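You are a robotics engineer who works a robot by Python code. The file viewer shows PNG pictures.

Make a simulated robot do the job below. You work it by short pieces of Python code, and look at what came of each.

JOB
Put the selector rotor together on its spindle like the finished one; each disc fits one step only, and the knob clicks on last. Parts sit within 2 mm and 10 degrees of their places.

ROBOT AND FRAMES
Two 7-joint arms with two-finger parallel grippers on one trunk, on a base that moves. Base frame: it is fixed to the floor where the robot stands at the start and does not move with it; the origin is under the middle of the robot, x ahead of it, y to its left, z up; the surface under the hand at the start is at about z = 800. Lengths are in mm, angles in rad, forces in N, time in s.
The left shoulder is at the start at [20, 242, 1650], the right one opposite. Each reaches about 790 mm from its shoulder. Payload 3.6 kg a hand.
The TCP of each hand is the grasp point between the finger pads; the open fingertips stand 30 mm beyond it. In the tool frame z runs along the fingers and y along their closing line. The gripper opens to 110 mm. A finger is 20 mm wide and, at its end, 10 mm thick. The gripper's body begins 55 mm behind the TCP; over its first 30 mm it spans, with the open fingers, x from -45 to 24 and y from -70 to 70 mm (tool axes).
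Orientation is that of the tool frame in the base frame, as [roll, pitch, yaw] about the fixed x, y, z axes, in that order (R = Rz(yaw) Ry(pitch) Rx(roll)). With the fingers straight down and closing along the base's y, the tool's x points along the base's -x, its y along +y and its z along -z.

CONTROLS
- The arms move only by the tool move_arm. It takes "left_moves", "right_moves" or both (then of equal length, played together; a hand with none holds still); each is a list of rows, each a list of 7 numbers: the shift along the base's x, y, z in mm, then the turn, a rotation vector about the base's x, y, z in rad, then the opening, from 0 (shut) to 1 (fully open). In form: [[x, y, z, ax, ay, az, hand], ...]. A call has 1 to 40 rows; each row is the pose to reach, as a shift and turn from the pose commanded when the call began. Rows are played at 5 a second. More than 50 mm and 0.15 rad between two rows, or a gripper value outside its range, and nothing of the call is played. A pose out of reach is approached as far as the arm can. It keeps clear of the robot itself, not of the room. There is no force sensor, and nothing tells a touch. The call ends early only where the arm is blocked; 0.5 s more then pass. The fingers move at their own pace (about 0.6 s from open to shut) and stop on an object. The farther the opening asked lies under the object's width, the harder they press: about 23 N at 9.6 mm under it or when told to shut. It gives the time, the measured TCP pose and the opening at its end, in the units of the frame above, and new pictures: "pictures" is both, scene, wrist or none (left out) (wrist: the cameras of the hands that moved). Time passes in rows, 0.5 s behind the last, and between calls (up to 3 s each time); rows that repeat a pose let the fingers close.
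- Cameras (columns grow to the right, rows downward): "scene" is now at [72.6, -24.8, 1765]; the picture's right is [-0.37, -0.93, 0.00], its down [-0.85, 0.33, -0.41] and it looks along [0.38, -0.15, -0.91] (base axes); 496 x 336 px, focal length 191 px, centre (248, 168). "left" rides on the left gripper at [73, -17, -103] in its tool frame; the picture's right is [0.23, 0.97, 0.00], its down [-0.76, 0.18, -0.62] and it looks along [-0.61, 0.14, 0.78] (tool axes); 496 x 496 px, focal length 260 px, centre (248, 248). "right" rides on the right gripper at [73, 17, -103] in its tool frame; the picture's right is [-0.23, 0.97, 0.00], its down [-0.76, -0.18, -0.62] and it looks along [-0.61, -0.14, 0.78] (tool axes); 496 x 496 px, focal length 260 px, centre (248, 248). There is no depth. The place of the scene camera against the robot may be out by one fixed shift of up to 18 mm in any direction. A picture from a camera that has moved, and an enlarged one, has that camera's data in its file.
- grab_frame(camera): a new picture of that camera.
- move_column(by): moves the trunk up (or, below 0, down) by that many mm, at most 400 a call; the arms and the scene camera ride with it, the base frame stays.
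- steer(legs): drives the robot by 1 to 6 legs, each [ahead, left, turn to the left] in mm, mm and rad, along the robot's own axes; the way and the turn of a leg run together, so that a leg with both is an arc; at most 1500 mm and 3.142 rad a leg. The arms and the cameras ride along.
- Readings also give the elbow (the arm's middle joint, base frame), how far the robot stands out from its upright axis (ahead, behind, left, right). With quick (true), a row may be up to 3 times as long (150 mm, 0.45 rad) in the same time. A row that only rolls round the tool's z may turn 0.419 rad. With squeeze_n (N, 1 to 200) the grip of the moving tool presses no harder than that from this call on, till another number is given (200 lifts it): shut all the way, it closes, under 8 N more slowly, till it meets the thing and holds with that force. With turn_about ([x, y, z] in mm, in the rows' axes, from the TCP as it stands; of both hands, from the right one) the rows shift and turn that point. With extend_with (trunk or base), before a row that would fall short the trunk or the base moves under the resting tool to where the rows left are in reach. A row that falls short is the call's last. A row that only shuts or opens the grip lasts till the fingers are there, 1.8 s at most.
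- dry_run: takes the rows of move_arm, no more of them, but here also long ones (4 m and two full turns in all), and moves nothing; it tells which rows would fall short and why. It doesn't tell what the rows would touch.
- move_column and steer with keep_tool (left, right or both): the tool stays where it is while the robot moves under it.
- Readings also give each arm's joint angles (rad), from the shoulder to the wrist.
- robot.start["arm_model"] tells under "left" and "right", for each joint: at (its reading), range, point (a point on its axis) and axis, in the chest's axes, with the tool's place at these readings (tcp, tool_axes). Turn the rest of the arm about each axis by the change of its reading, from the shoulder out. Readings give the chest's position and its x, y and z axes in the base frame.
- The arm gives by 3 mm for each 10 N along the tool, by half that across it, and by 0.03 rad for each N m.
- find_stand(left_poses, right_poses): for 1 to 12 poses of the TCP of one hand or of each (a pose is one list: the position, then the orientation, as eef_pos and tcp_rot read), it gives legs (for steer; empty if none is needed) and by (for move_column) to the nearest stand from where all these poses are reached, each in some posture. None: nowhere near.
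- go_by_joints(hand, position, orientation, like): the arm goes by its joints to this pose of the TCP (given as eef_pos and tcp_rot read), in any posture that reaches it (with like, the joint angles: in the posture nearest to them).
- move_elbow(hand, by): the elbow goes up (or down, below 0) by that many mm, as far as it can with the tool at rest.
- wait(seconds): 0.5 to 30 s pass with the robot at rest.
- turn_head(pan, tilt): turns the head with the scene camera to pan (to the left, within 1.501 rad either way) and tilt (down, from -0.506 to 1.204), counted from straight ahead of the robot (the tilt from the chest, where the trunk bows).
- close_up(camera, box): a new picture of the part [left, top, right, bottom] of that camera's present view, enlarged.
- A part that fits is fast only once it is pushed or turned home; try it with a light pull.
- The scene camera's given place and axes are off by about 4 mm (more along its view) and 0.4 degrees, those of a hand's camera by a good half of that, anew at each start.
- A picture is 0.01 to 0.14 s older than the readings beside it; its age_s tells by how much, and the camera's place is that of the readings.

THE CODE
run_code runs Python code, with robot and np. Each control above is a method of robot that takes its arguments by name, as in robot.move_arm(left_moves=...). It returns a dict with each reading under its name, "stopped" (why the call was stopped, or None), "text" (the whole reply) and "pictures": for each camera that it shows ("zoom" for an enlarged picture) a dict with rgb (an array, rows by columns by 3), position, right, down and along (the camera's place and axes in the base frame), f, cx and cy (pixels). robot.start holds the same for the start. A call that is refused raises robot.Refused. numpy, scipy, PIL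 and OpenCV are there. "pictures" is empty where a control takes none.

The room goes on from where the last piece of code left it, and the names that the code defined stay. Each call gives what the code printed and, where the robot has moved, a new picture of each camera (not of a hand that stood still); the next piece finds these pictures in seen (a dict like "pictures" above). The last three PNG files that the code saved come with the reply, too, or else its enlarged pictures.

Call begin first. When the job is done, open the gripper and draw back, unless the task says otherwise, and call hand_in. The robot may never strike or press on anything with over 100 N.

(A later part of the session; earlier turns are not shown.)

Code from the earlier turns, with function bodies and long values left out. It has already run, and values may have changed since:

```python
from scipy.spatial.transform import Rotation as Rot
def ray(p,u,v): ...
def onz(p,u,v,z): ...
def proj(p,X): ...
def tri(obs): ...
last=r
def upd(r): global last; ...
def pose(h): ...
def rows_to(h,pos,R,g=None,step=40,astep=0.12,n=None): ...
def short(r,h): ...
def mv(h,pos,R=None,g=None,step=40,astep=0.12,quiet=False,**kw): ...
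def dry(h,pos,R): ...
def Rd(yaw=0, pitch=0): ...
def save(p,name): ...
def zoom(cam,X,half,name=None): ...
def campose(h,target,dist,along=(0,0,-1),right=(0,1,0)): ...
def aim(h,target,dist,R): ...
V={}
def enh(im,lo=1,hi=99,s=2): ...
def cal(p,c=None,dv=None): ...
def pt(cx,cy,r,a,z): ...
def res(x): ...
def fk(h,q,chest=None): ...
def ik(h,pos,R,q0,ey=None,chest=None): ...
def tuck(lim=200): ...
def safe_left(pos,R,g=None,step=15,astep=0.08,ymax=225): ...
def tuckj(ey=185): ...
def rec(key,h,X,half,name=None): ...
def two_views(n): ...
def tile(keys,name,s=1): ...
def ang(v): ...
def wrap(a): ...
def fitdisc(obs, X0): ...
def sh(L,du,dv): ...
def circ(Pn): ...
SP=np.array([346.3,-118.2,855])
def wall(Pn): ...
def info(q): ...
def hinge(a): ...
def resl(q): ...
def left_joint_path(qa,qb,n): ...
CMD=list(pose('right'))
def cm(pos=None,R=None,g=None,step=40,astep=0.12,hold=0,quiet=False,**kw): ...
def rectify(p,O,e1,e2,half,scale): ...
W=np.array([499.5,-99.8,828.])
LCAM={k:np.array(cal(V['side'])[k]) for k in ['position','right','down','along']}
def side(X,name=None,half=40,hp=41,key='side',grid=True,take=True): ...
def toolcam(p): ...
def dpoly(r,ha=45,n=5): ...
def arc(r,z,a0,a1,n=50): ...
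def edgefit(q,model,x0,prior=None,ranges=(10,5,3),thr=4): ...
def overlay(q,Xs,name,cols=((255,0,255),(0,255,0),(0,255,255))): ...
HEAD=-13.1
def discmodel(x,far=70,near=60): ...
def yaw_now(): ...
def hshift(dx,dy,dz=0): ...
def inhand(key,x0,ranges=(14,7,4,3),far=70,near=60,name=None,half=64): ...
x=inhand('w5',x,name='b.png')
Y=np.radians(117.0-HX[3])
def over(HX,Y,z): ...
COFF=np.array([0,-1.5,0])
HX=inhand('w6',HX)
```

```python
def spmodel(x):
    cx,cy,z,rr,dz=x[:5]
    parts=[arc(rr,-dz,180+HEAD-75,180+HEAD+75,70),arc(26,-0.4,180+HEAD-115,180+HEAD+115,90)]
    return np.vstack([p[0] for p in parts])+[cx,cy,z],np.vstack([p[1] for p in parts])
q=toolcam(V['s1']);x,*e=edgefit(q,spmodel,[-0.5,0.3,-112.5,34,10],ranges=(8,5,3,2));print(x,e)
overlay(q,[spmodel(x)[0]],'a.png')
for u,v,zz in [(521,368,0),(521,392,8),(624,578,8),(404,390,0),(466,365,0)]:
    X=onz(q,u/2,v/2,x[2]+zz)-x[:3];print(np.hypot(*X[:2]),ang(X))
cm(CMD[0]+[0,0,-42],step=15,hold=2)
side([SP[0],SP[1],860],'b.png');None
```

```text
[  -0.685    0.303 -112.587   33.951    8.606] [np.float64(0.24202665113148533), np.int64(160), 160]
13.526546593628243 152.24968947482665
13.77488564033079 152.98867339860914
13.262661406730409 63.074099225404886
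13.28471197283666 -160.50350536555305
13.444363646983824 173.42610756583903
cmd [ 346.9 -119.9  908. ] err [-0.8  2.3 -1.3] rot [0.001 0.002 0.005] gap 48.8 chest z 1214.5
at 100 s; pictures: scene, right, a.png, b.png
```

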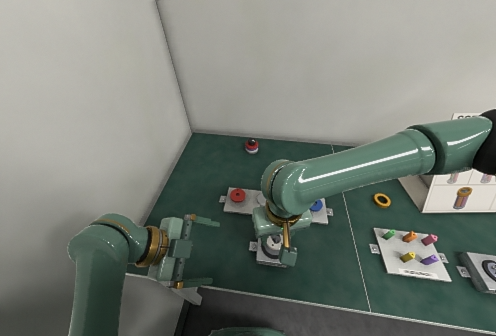

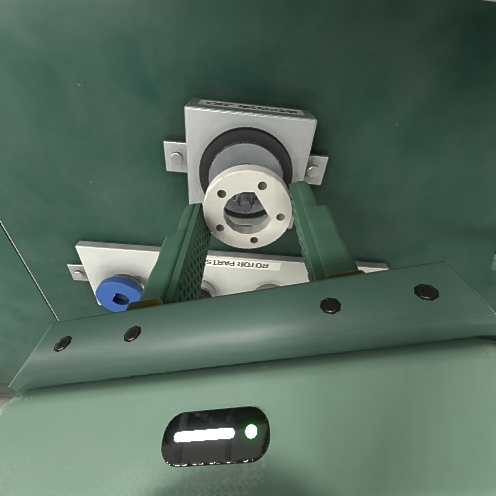

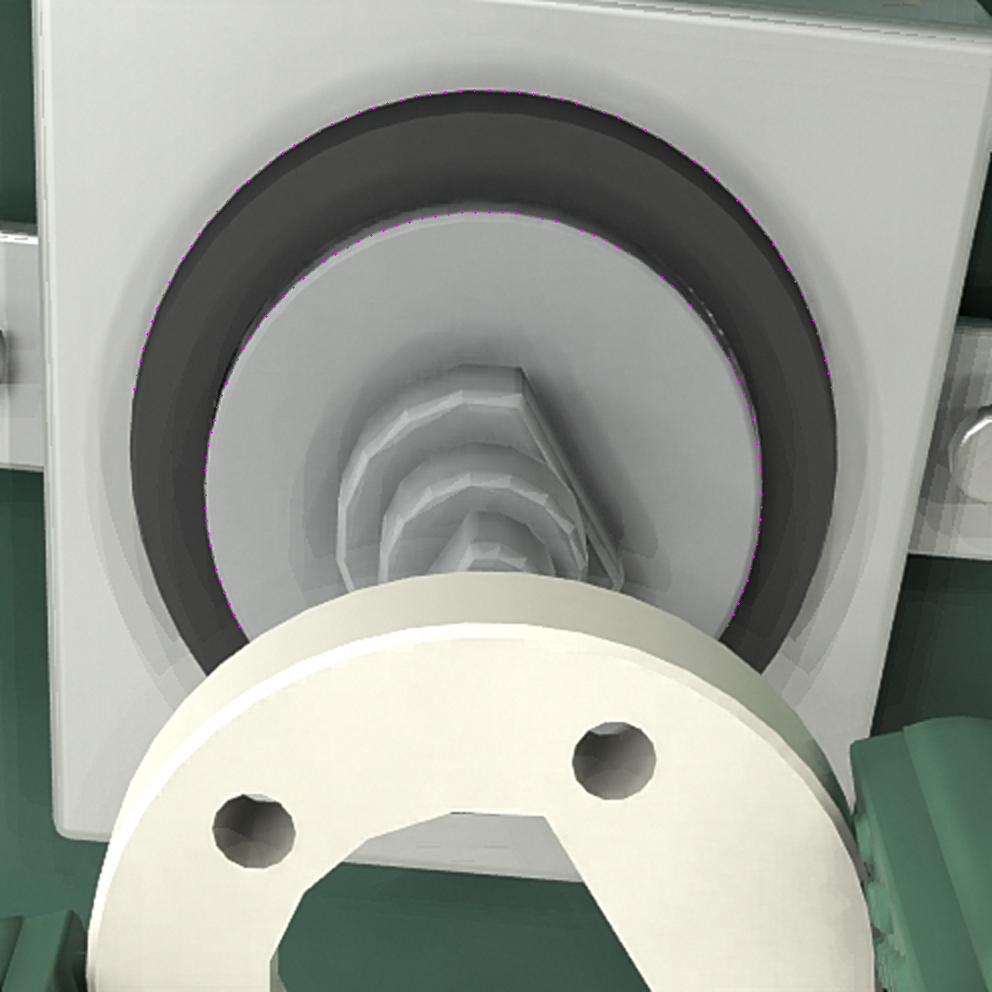

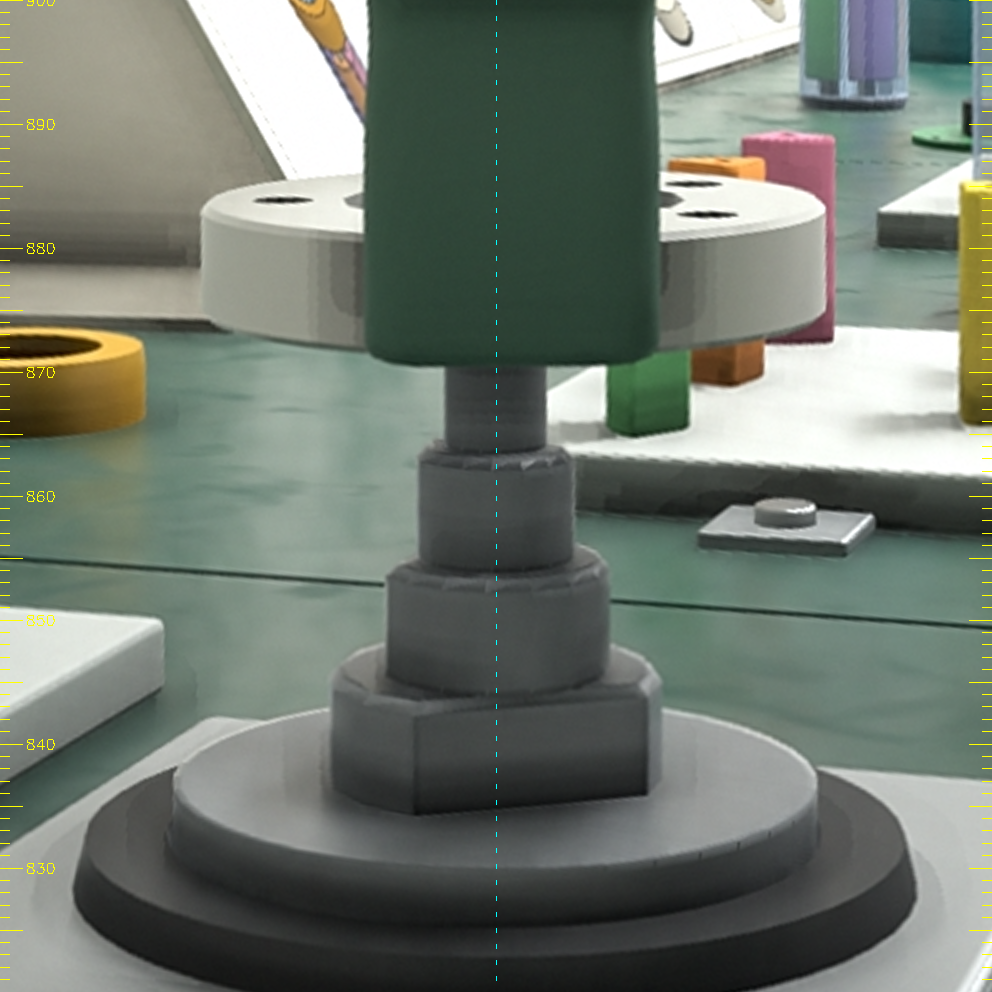

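```python
def vline(s,z0,z1,e1,n=25):
    Z=np.linspace(z0,z1,n);return s*e1[None,:]+np.c_[0*Z,0*Z,Z],np.tile([0,0,1.],(n,1))
dL=SP-LCAM['position'];dL[2]=0;DL=np.linalg.norm(dL);dL/=DL;E1=np.cross(dL,[0,0,1.]);AZ=ang(dL)
def cat(parts): return np.vstack([p[0] for p in parts]),np.vstack([p[1] for p in parts])
def sd_disc(x,r=25,h=9,arcs=True):
    k=r/np.sqrt(1-(r/DL)**2)
    parts=[vline(k,-h+1.5,-2,E1),vline(-k,-h+1.5,-2,E1)]
    if arcs: parts+=[arc(r-.6,0,AZ+38,AZ+65,20),arc(r-.6,0,AZ-65,AZ-38,20),arc(r,-h+.4,AZ+180+35,AZ+180+65,20),arc(r,-h+.4,AZ+180-65,AZ+180-35,20)]
    X,T=cat(parts);return X+np.r_[SP[:2],x[1]]+E1*x[0],T
def sd_ring(x):
    X,T=cat([arc(33.95,-9.2,AZ+180-85,AZ+180+85,80)]);return X+np.r_[SP[:2],x[1]]+E1*x[0],T
def ringmodel(x):
    X,T=arc(33.95,-8.6,180+HEAD-72,180+HEAD+72,90);return X+x[:3],T
def measure(HX,zguess,name=None,tag='m',sd=sd_disc,handfit=True):
    side([SP[0],SP[1],852],name,key=tag+'L')
    qL_=V[tag+'L']
    xr,*e1_=edgefit(qL_,sd_ring,[0,837],ranges=(8,4,2));xd,*e2_=edgefit(qL_,sd,[0,zguess],ranges=(12,6,3,2))
    ds,dz=xd-xr
    rec(tag+'R','right',[SP[0]-4,SP[1],(837+zguess)/2],66);q=toolcam(V[tag+'R'])
    xh=HX
    if handfit: xh,*e3=edgefit(q,discmodel,HX,ranges=(5,3,2))
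    xs,*e4=edgefit(q,ringmodel,[xh[0],xh[1],xh[2]-dz],ranges=(12,6,3,2))
    xs2,*e5=edgefit(q,lambda x:ringmodel(np.r_[x,xh[2]-dz]),xs[:2],ranges=(6,3,2))
    Rh=CMD[1]*Rd(0).inv();off=Rh.apply(xh[:3]-xs);off2=Rh.apply(np.r_[xh[:2]-xs2,0])
    print('side: ring',xr,'part',xd,np.round(e2_,2),'| s',round(ds,2),'top above flange',round(dz,2))
    print('hand: part',xh,'offset',off,'with side z',off2[:2],'s',round(off2@E1,2),np.round(e4,2))
    # combine: side view along E1, hand view across its heading
    lat=Rh.apply([np.sin(np.radians(-HEAD)),np.cos(np.radians(-HEAD)),0])
    o=np.linalg.solve([E1[:2],lat[:2]],[ds,off2@lat]);print('offset xy',o)
    return xh,o,dz
cm(CMD[0]+[1.3,0.2,-17],Rot.from_euler('z',0.6,degrees=True)*CMD[1],step=6,hold=2)
HX,o,dz=measure(HX,866.5,'a.png')
overlay(V['mL'],[sd_disc([E1[:2]@o,837+dz])[0],sd_ring([0,837])[0]],'b.png')
overlay(toolcam(V['mR']),[discmodel(HX)[0]],'c.png')
```

```text
cmd [ 348.2 -119.7  891. ] err [-0.8  1.8 -1.5] rot [0.    0.003 0.006] gap 48.8 chest z 1215.2
side: ring [ -0.08  838.428] part [  0.037 865.686] [  0.53  71.   130.  ] | s 0.12 top above flange 27.26
hand: part [ -0.551   0.329 -22.83  106.882  13.766] offset [-0.203  1.064 30.482] with side z [0.531 1.093] s -0.7 [ 0.24 90.   90.  ]
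offset xy [-0.303  1.127]
at 102 s; pictures: scene, right, a.png, b.png, c.png
```

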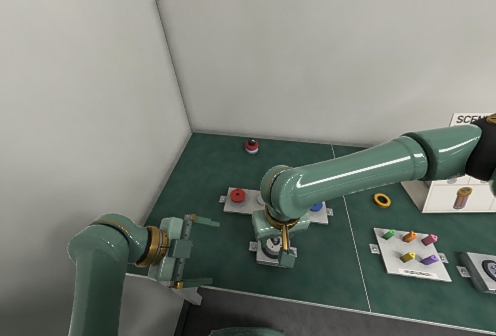

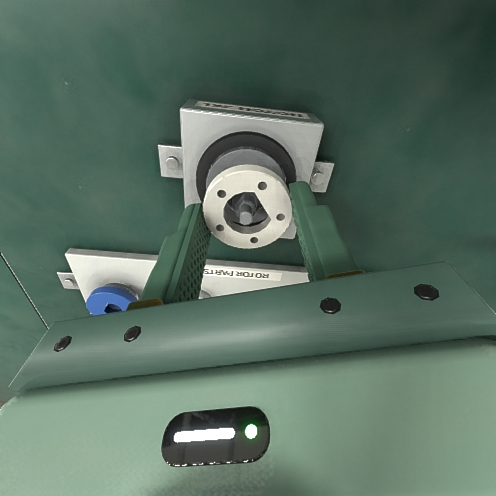

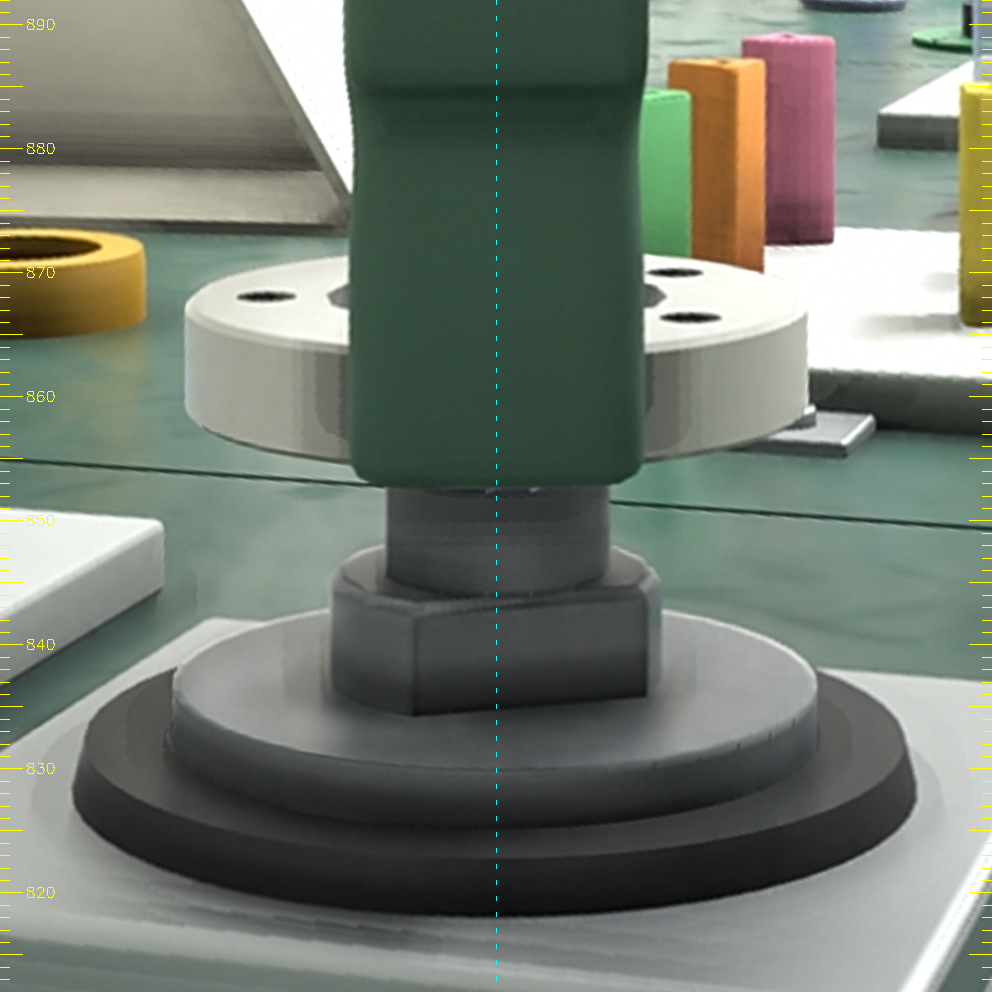

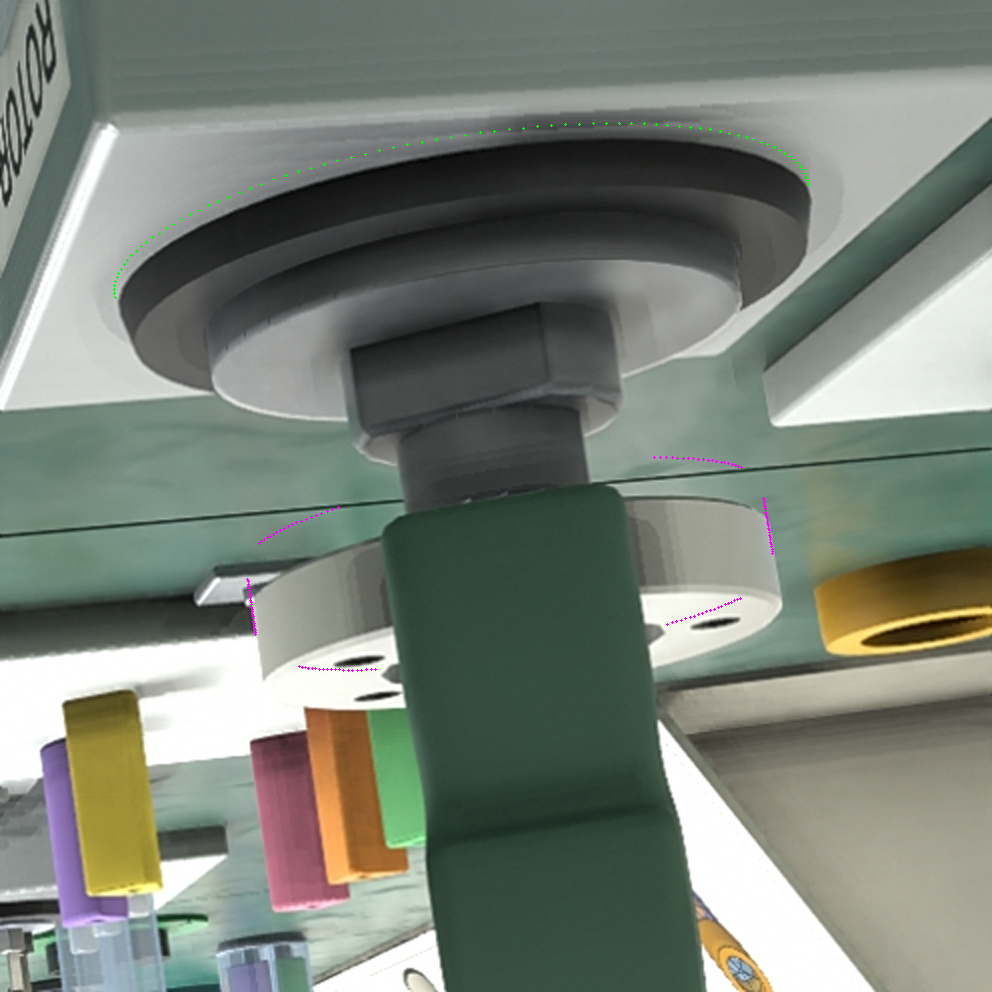

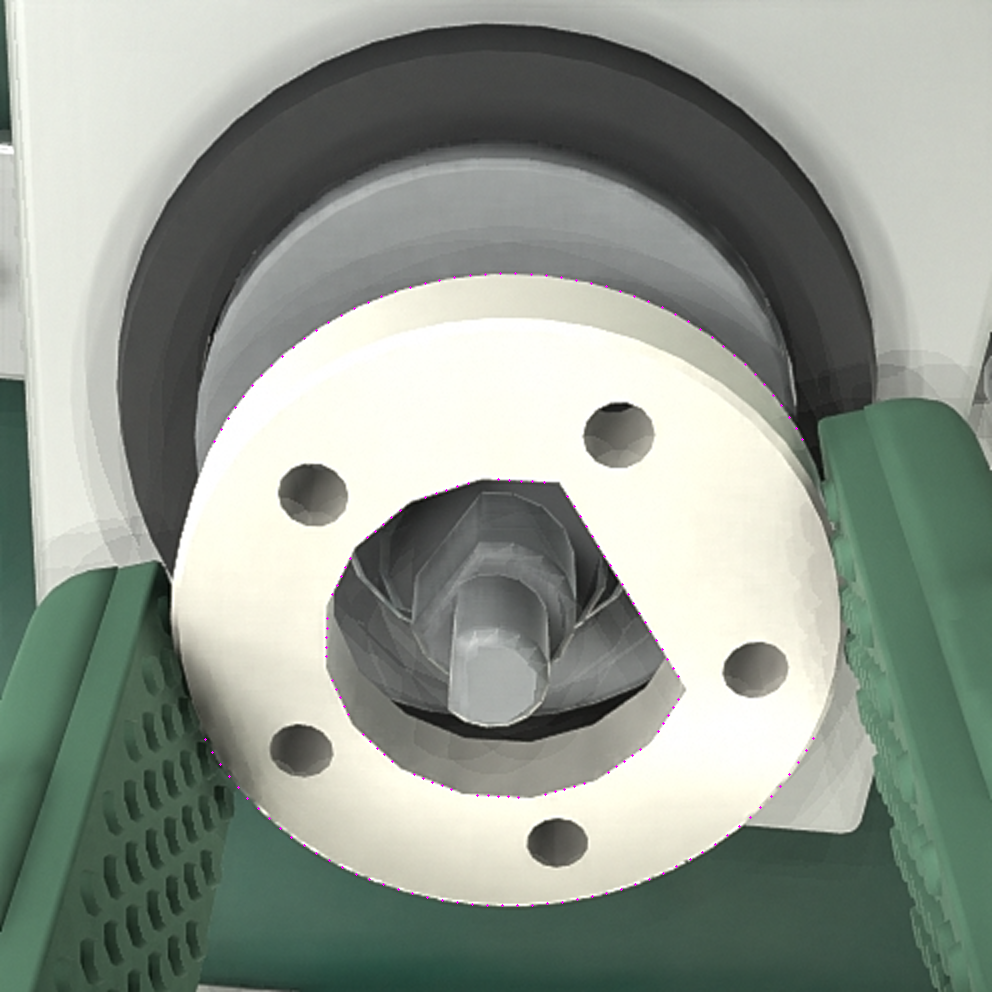

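```python
def sd_ring(x):
    X,T=cat([arc(33.95,-7.9,AZ+180-85,AZ+180+85,80)]);return X+np.r_[SP[:2],x[1]]+E1*x[0],T
def measure(HX,dzg,name=None,tag='m',sd=sd_disc,hm=None,name2=None):
    hm=hm or discmodel
    rec(tag+'R','right',[SP[0]-4,SP[1],837+dzg/2],66,name2);q=toolcam(V[tag+'R'])
    xh,*e3=edgefit(q,hm,HX,ranges=(5,3,2))
    xs,*e4=edgefit(q,ringmodel,[xh[0],xh[1],xh[2]-dzg],ranges=(12,6,3,2))
    Rh=CMD[1]*Rd(0).inv();off=Rh.apply(xh[:3]-xs)
    side([SP[0],SP[1],852],name,key=tag+'L');qL_=V[tag+'L']
    xr,*e1_=edgefit(qL_,sd_ring,[0,837],ranges=(8,4,2));xd,*e2_=edgefit(qL_,sd,[off@E1,xr[1]+off[2]],ranges=(6,3,2))
    ds,dz=xd-xr
    print('hand: part',xh,np.round(e3,2),'offset',off,'s',round(off@E1,2),np.round(e4,2))
    print('side: ring',xr,np.round(e2_,2),'| s',round(ds,2),'top above flange',round(dz,2))
    lat=Rh.apply([np.sin(np.radians(-HEAD)),np.cos(np.radians(-HEAD)),0])
    o=np.linalg.solve([E1[:2],lat[:2]],[ds,off@lat]);print('offset xy',o)
    return xh,o,dz
cm(CMD[0]+[0.25,-1.0,-1],hold=1)
cm(CMD[0]+[0,0,-9.5],step=3,hold=2)
HX,o,dz=measure(HX,20,'a.png',name2='b.png')
```

```text
cmd [ 348.4 -120.7  890. ] err [-1.7  2.4  0.1] rot [0.    0.003 0.006] gap 48.8 chest z 1215.2
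cmd [ 348.4 -120.7  880.5] err [-0.3  1.5 -1.6] rot [0.    0.003 0.006] gap 48.8 chest z 1215.2
hand: part [ -0.509   0.335 -22.9   106.752  13.781] [  0.24 177.   180.  ] offset [ 0.514  0.19  19.764] s -0.54 [ 0.23 90.   90.  ]
side: ring [ -0.051 837.171] [  0.24 128.   130.  ] | s -0.44 top above flange 20.67
offset xy [0.411 0.194]
at 103 s; pictures: scene, right, b.png, a.png
```

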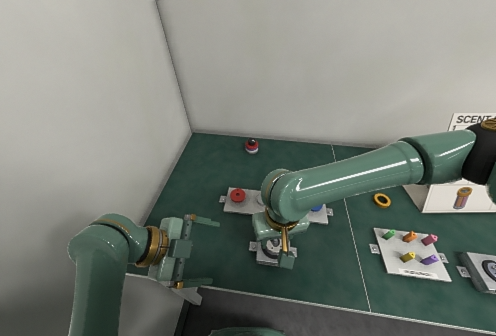

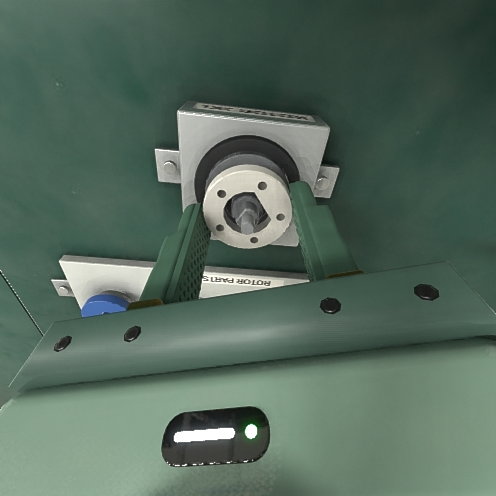

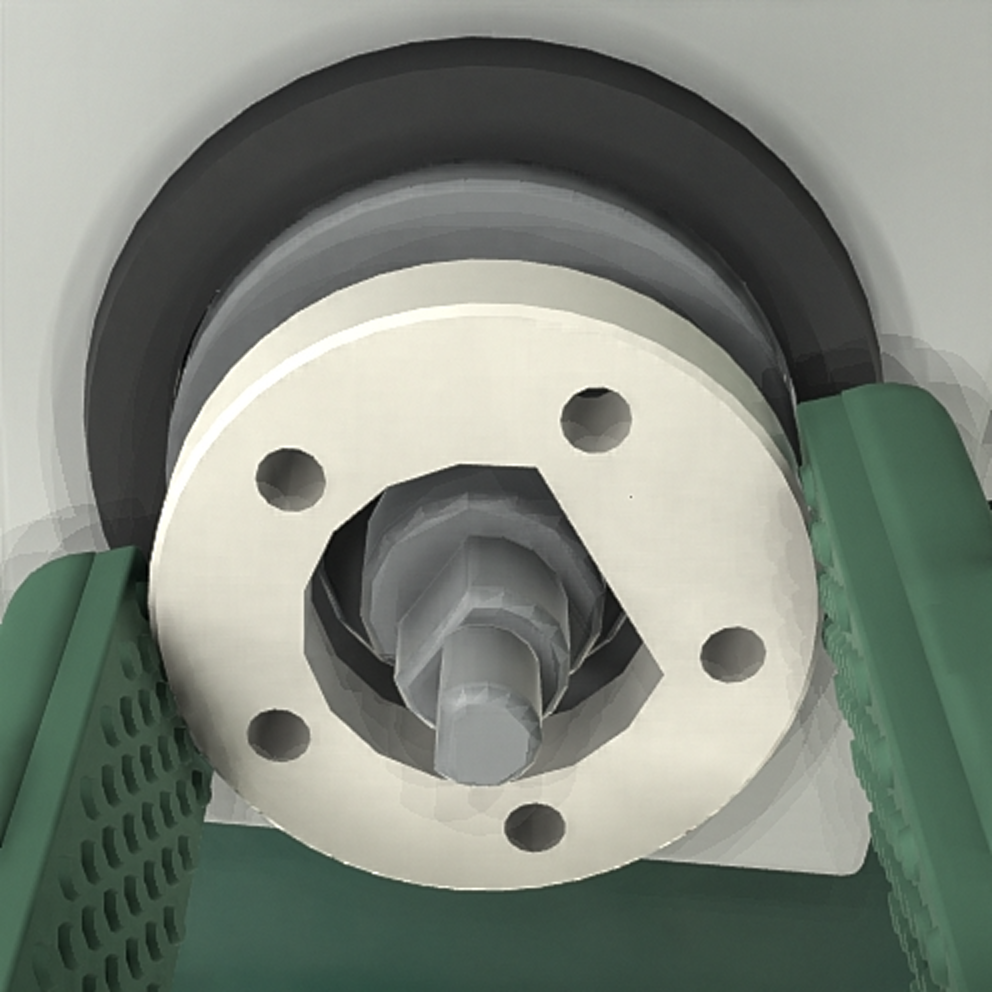

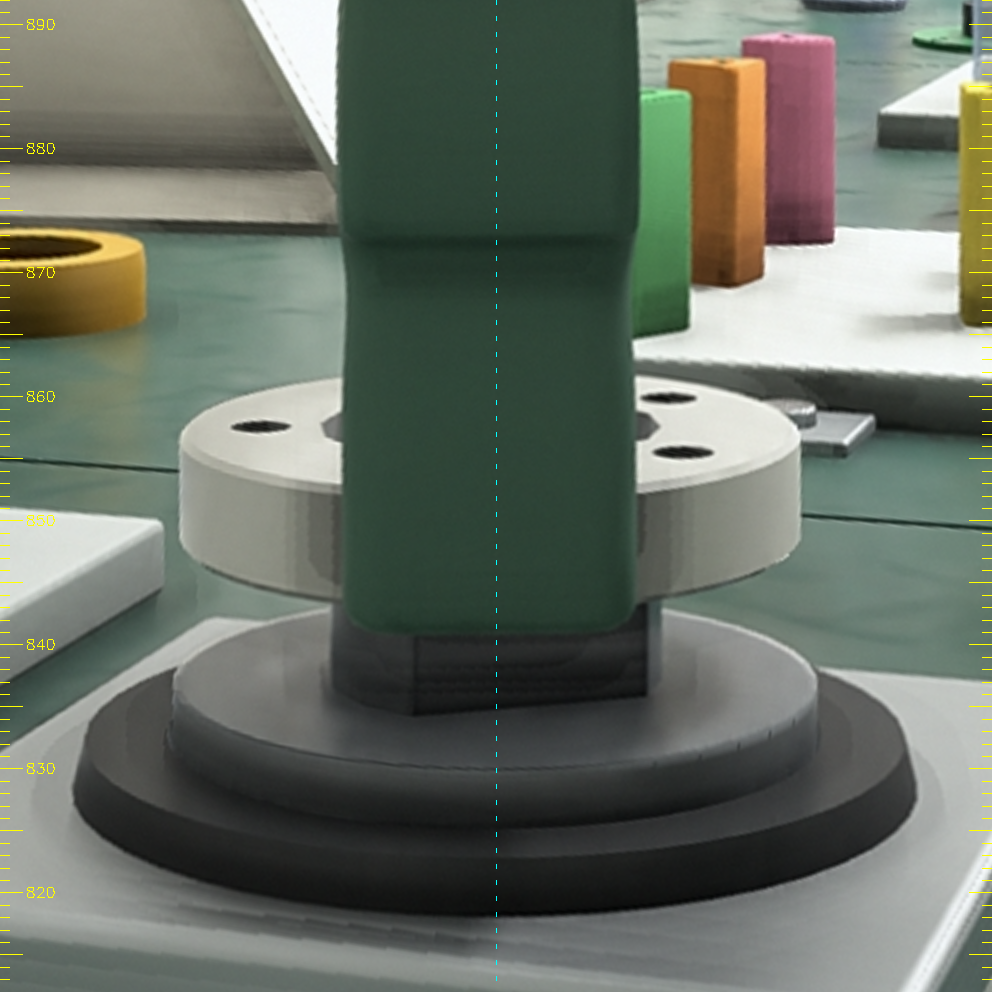

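```python
cm(CMD[0]+[-0.4,-0.15,-1],hold=1)
cm(CMD[0]+[0,0,-5],step=1.5,hold=2)
HX,o,dz=measure(HX,14.3,'a.png',name2='b.png')
```

```text
cmd [ 348.  -120.9  879.5] err [ 0.5  1.7 -1. ] rot [0.    0.003 0.006] gap 48.8 chest z 1215.2
cmd [ 348.  -120.9  874.5] err [-0.5  1.7  1.6] rot [0.    0.003 0.006] gap 48.8 chest z 1215.2
hand: part [ -0.534   0.344 -22.853 106.847  13.773] [  0.23 171.   180.  ] offset [ 0.254  0.148 14.939] s -0.28 [ 0.23 90.   90.  ]
side: ring [ -0.1   837.164] [  0.28 129.   130.  ] | s -0.2 top above flange 15.78
offset xy [0.182 0.151]
at 105 s; pictures: scene, right, b.png, a.png
```

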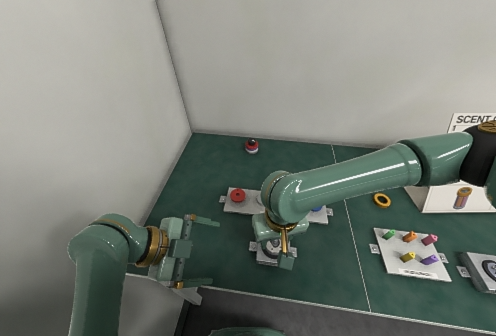

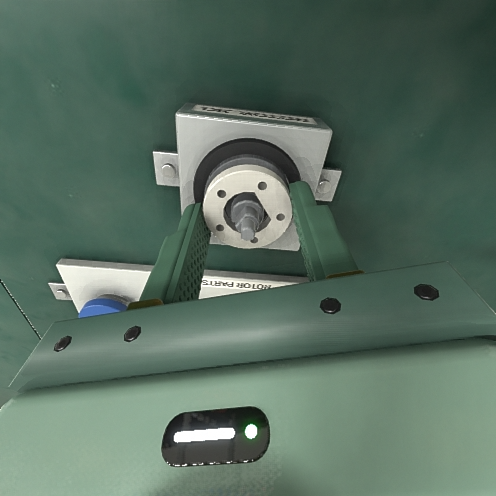

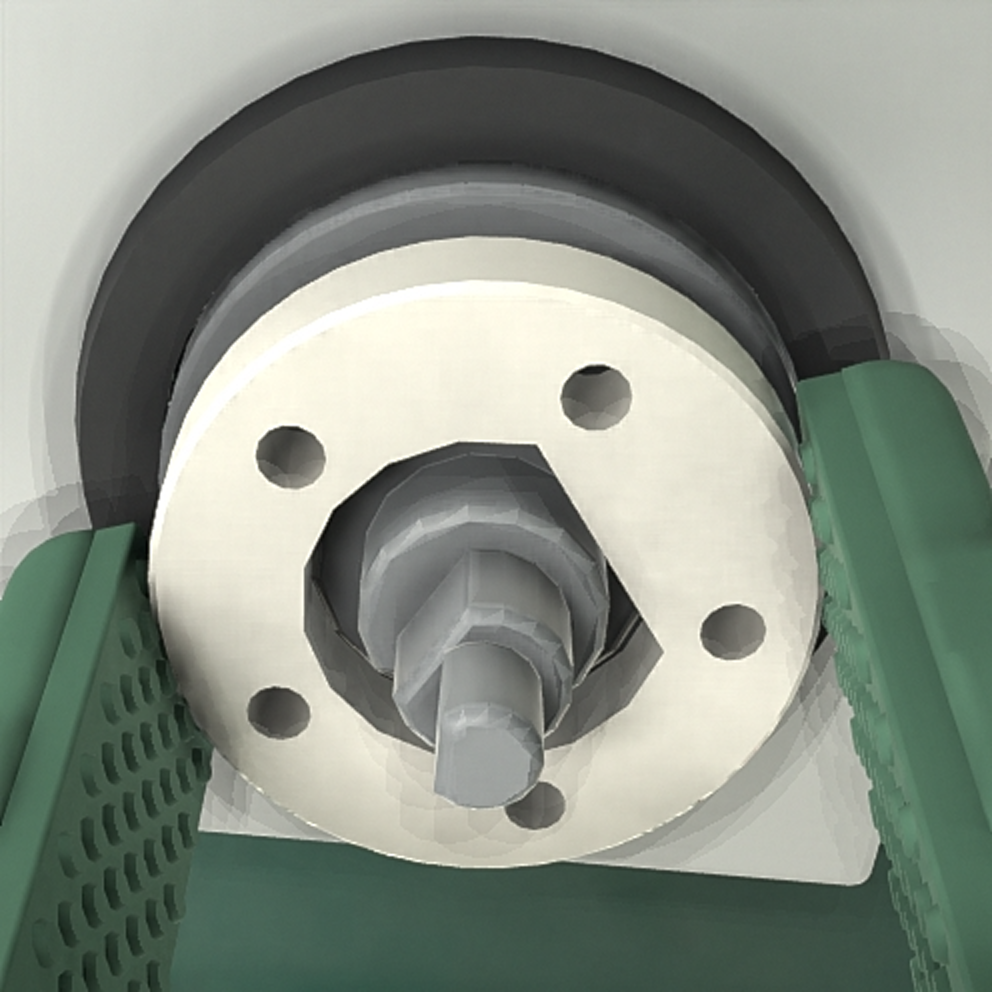

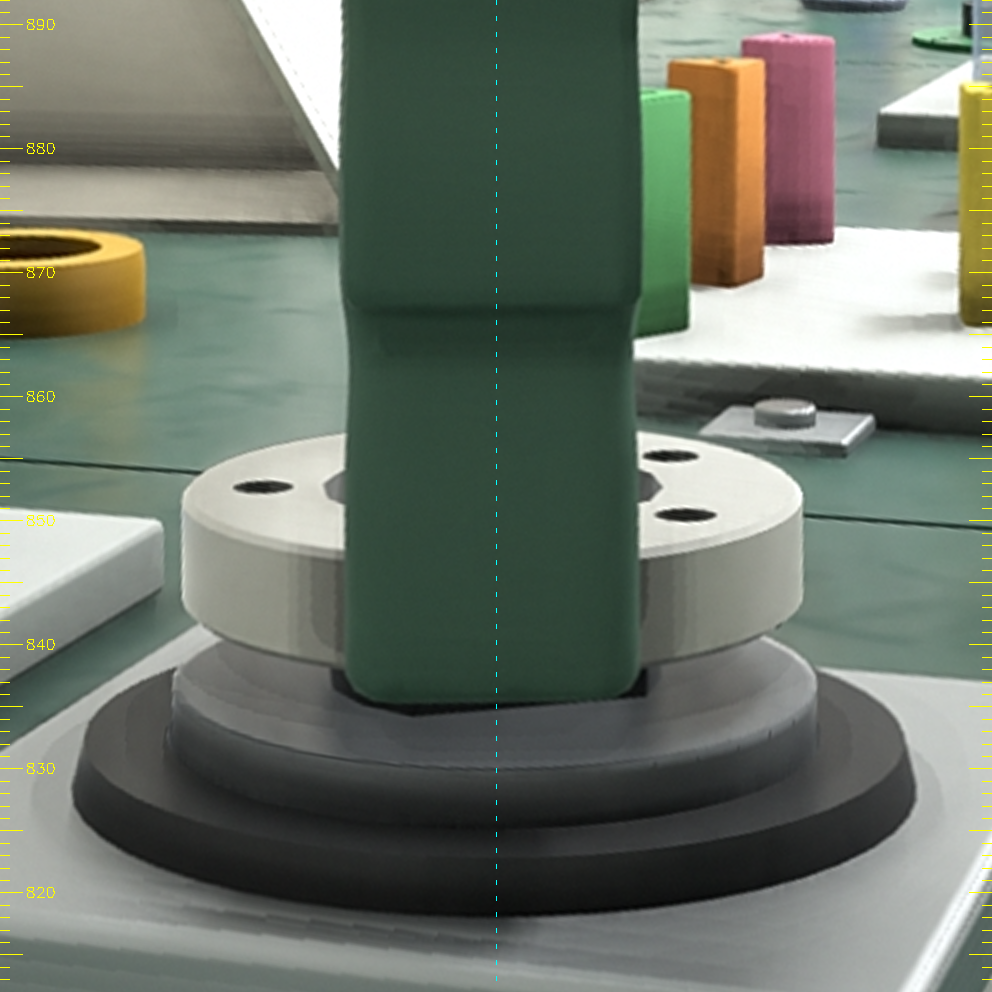

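```python
cm(CMD[0]+[0,0,-7.5],step=1.5,hold=2)
HX,o,dz=measure(HX,9,'a.png',name2='b.png')
```

```text
cmd [ 348.  -120.9  867. ] err [-0.3  1.6  1.9] rot [0.    0.001 0.006] gap 48.8 chest z 1215.3
hand: part [ -0.512   0.322 -22.882 106.854  13.802] [  0.25 170.   180.  ] offset [0.472 0.001 8.291] s -0.47 [ 0.23 88.   90.  ]
side: ring [ -0.298 837.143] [  0.28 129.   130.  ] | s -0.31 top above flange 9.47
offset xy [0.314 0.007]
at 107 s; pictures: scene, right, b.png, a.png
```

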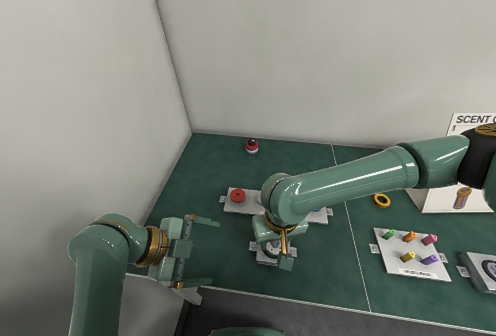

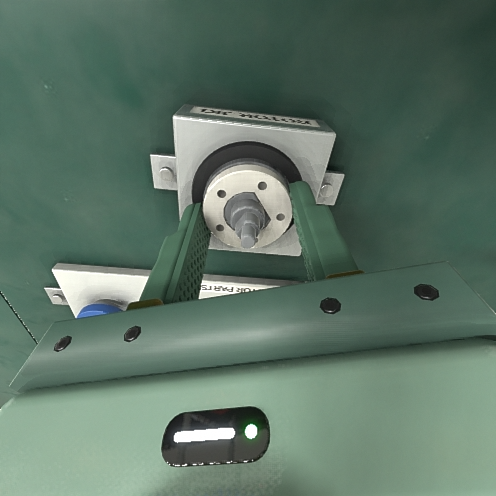

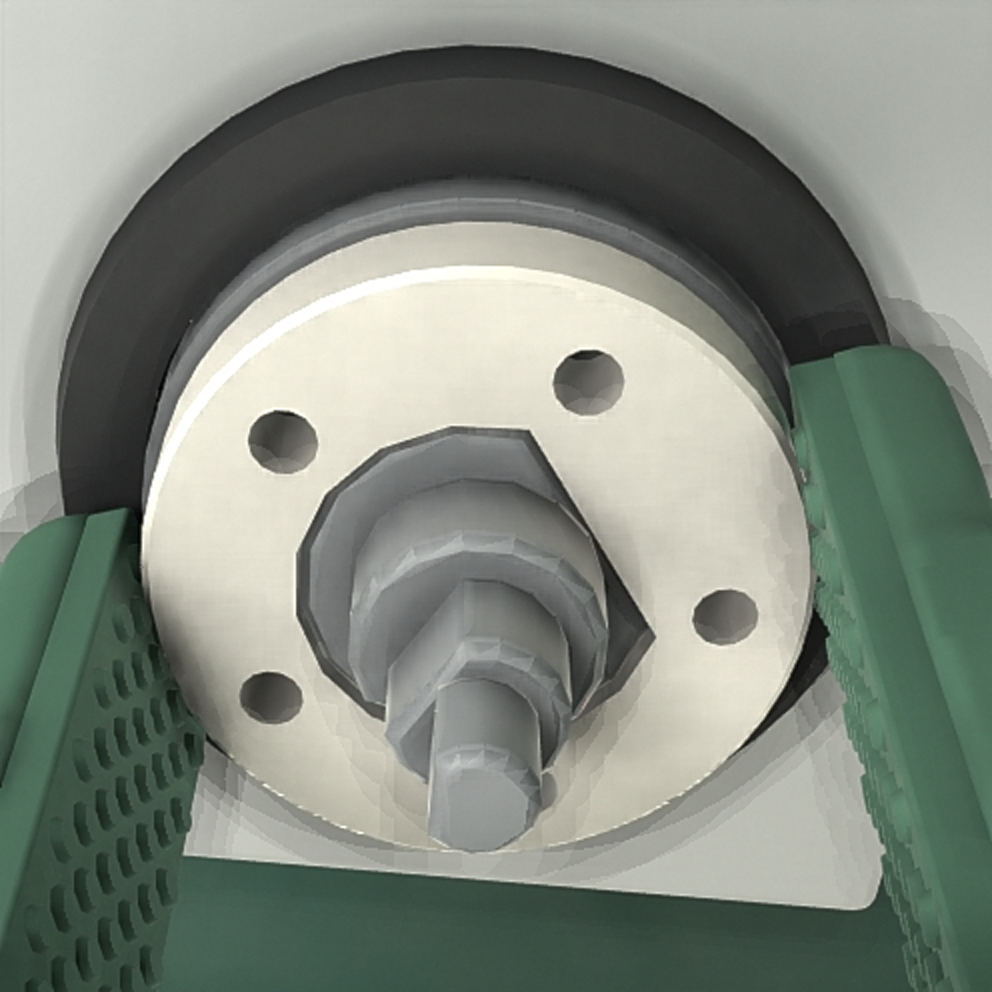

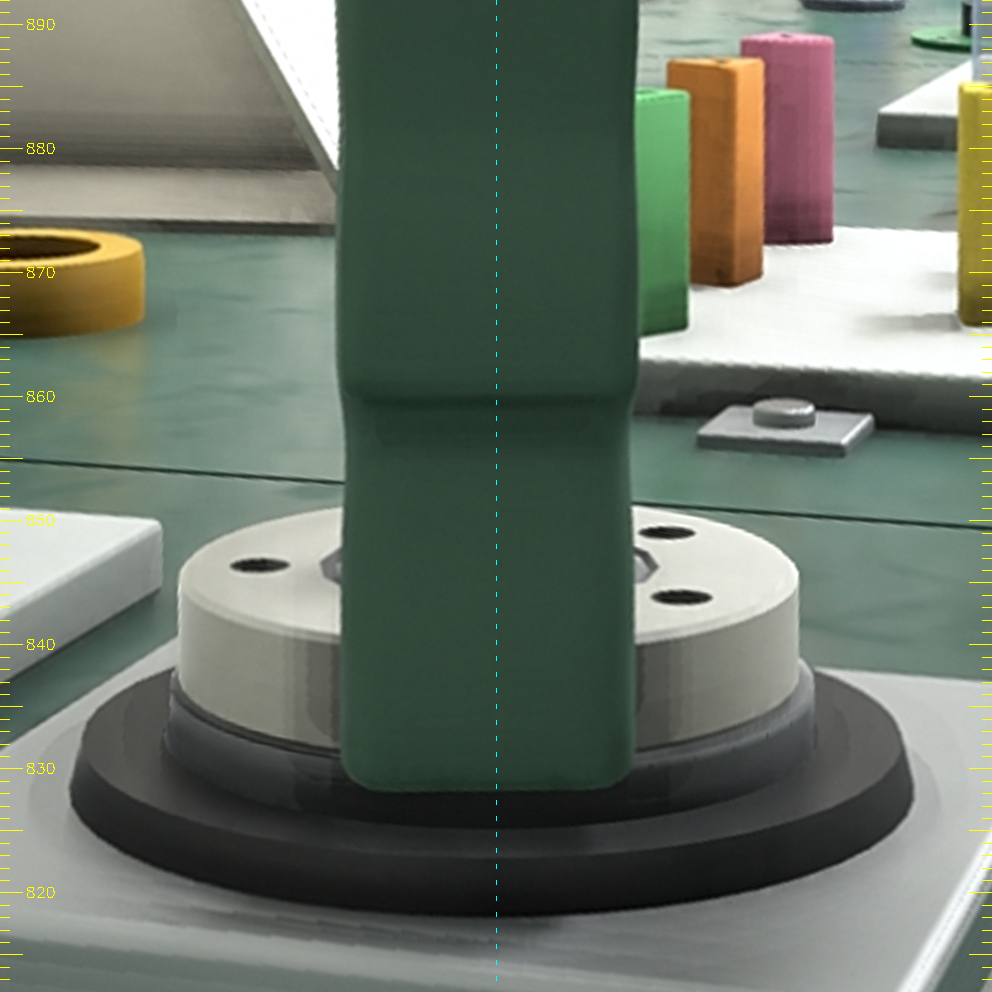

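```python
cm(CMD[0]+[0,0,-2],step=1,hold=2)
HX,o,dz=measure(HX,9)
cm(CMD[0]+[0,0,1.5],hold=1)
cm(g=0.6,hold=2)
cm(CMD[0]+[0,0,55],step=15)
side([SP[0],SP[1],852],'a.png')
z=rec('after_w','right',[SP[0],SP[1],848],50,'b.png')
```

```text
cmd [ 348.  -120.9  865. ] err [-0.3  1.7  3.9] rot [0.    0.001 0.006] gap 48.8 chest z 1215.6
hand: part [ -0.558   0.326 -22.787 106.864  13.803] [  0.25 169.   180.  ] offset [0.411 0.015 8.393] s -0.41 [ 0.23 88.   90.  ]
side: ring [ -0.534 837.083] [  0.29 129.   130.  ] | s -0.31 top above flange 9.4
offset xy [0.313 0.019]
cmd [ 348.  -120.9  866.5] err [-0.3  1.7  2.4] rot [0.    0.001 0.006] gap 48.8 chest z 1215.6
cmd [ 348.  -120.9  866.5] err [-0.3  2.8  0.1] rot [0.    0.001 0.006] gap 65.9 chest z 1215.6
cmd [ 348.  -120.9  921.5] err [-0.1  1.8  0.5] rot [0.    0.001 0.006] gap 65.9 chest z 1215.6
at 110 s; pictures: scene, right, a.png, b.png
```

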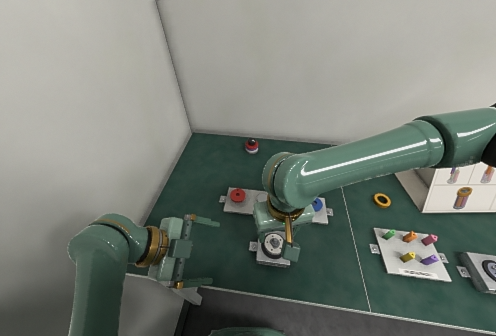

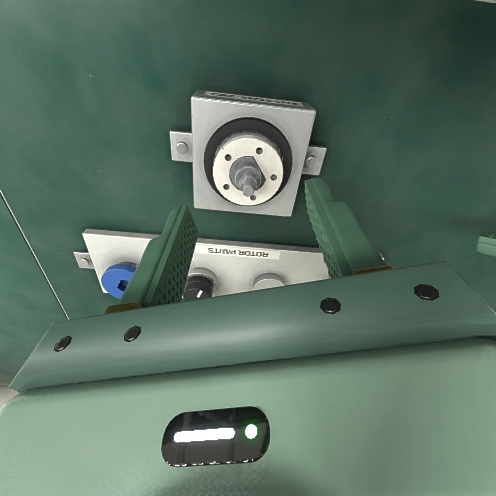

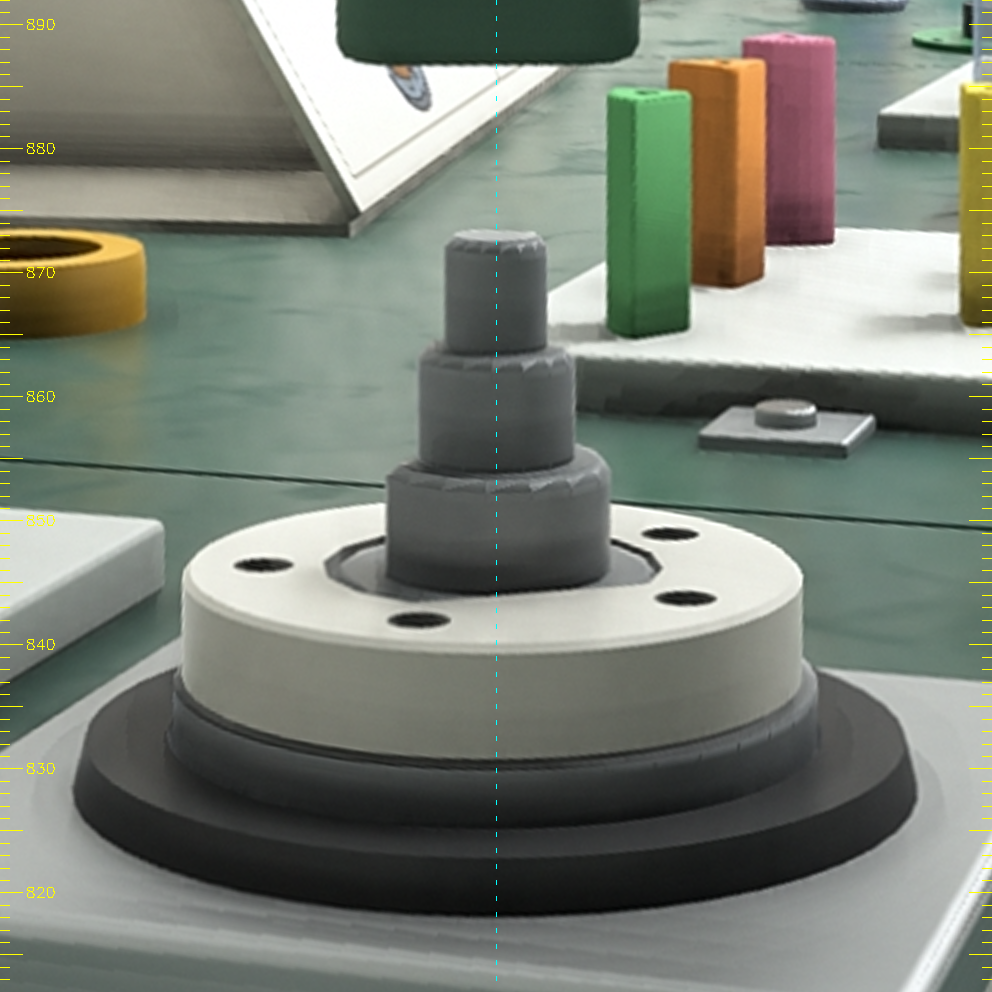

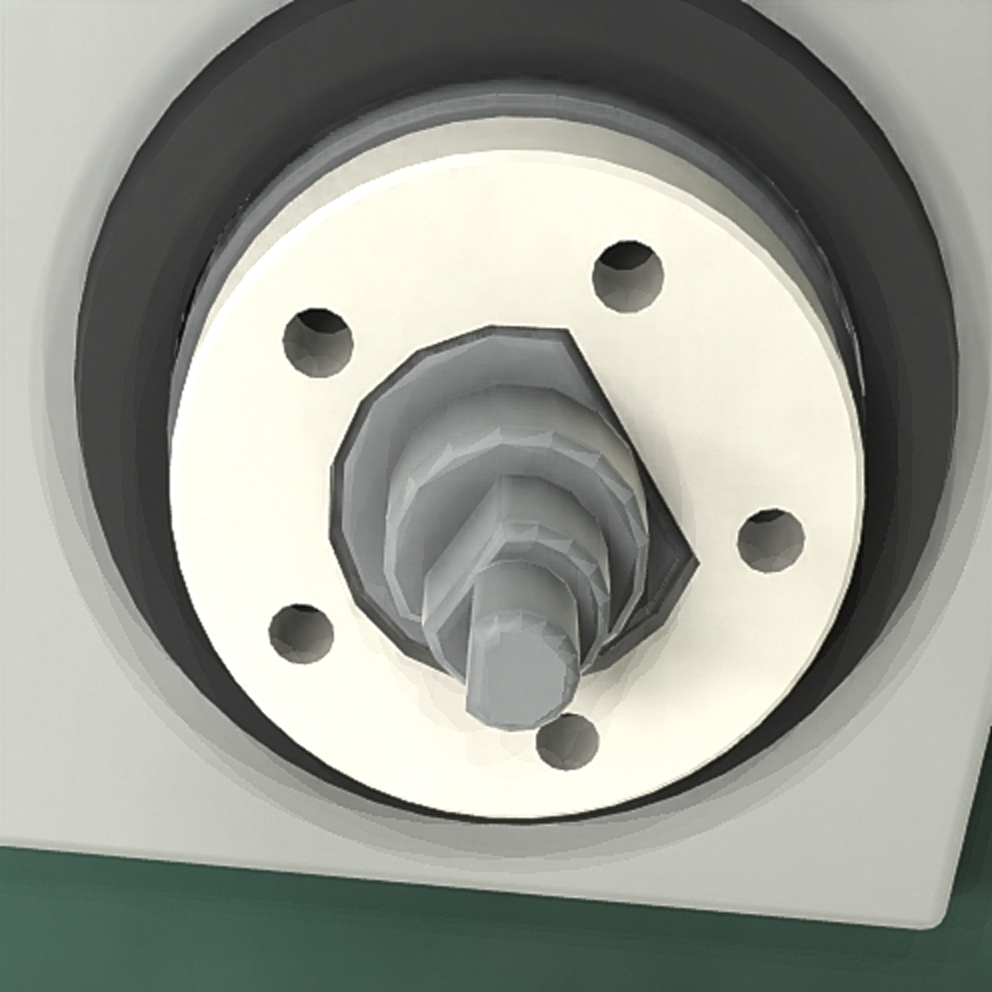

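```python
B=np.array([476.7,-258.6,828.])
cm(CMD[0]+[0,0,10],quiet=True)
print(dry('right',[B[0],B[1],925],Rd(np.radians(85))))
cm([B[0],B[1]-1.5,925],Rd(np.radians(85)),g=0.62)
cm([B[0],B[1]-1.5,872],step=20,hold=2)
x=inhand('b1',[0,0,-43.5,wrap(-123-85),9.55],ranges=(22,12,6,3),far=100,name='a.png')
print(last['right_joint angles'],last['right_elbow'])
```

```text
every row is in reach
cmd [ 476.7 -260.1  925. ] err [-1.   0.1 -0.4] rot [-0.005 -0.     0.007] gap 68.3 chest z 1215.6
cmd [ 476.7 -260.1  872. ] err [-0.9  1.2 -0.1] rot [-0.007 -0.002  0.005] gap 68.3 chest z 1215.7
b1 [  0.538  -0.728 -44.03  151.243   9.605] [np.float64(0.23573102413707636), np.int64(180), 180]
[1.417, 0.733, -1.674, 1.707, 1.782, -1.578, -0.003] [305.7, -478.4, 1139.4]
at 115 s; pictures: scene, right, a.png
```

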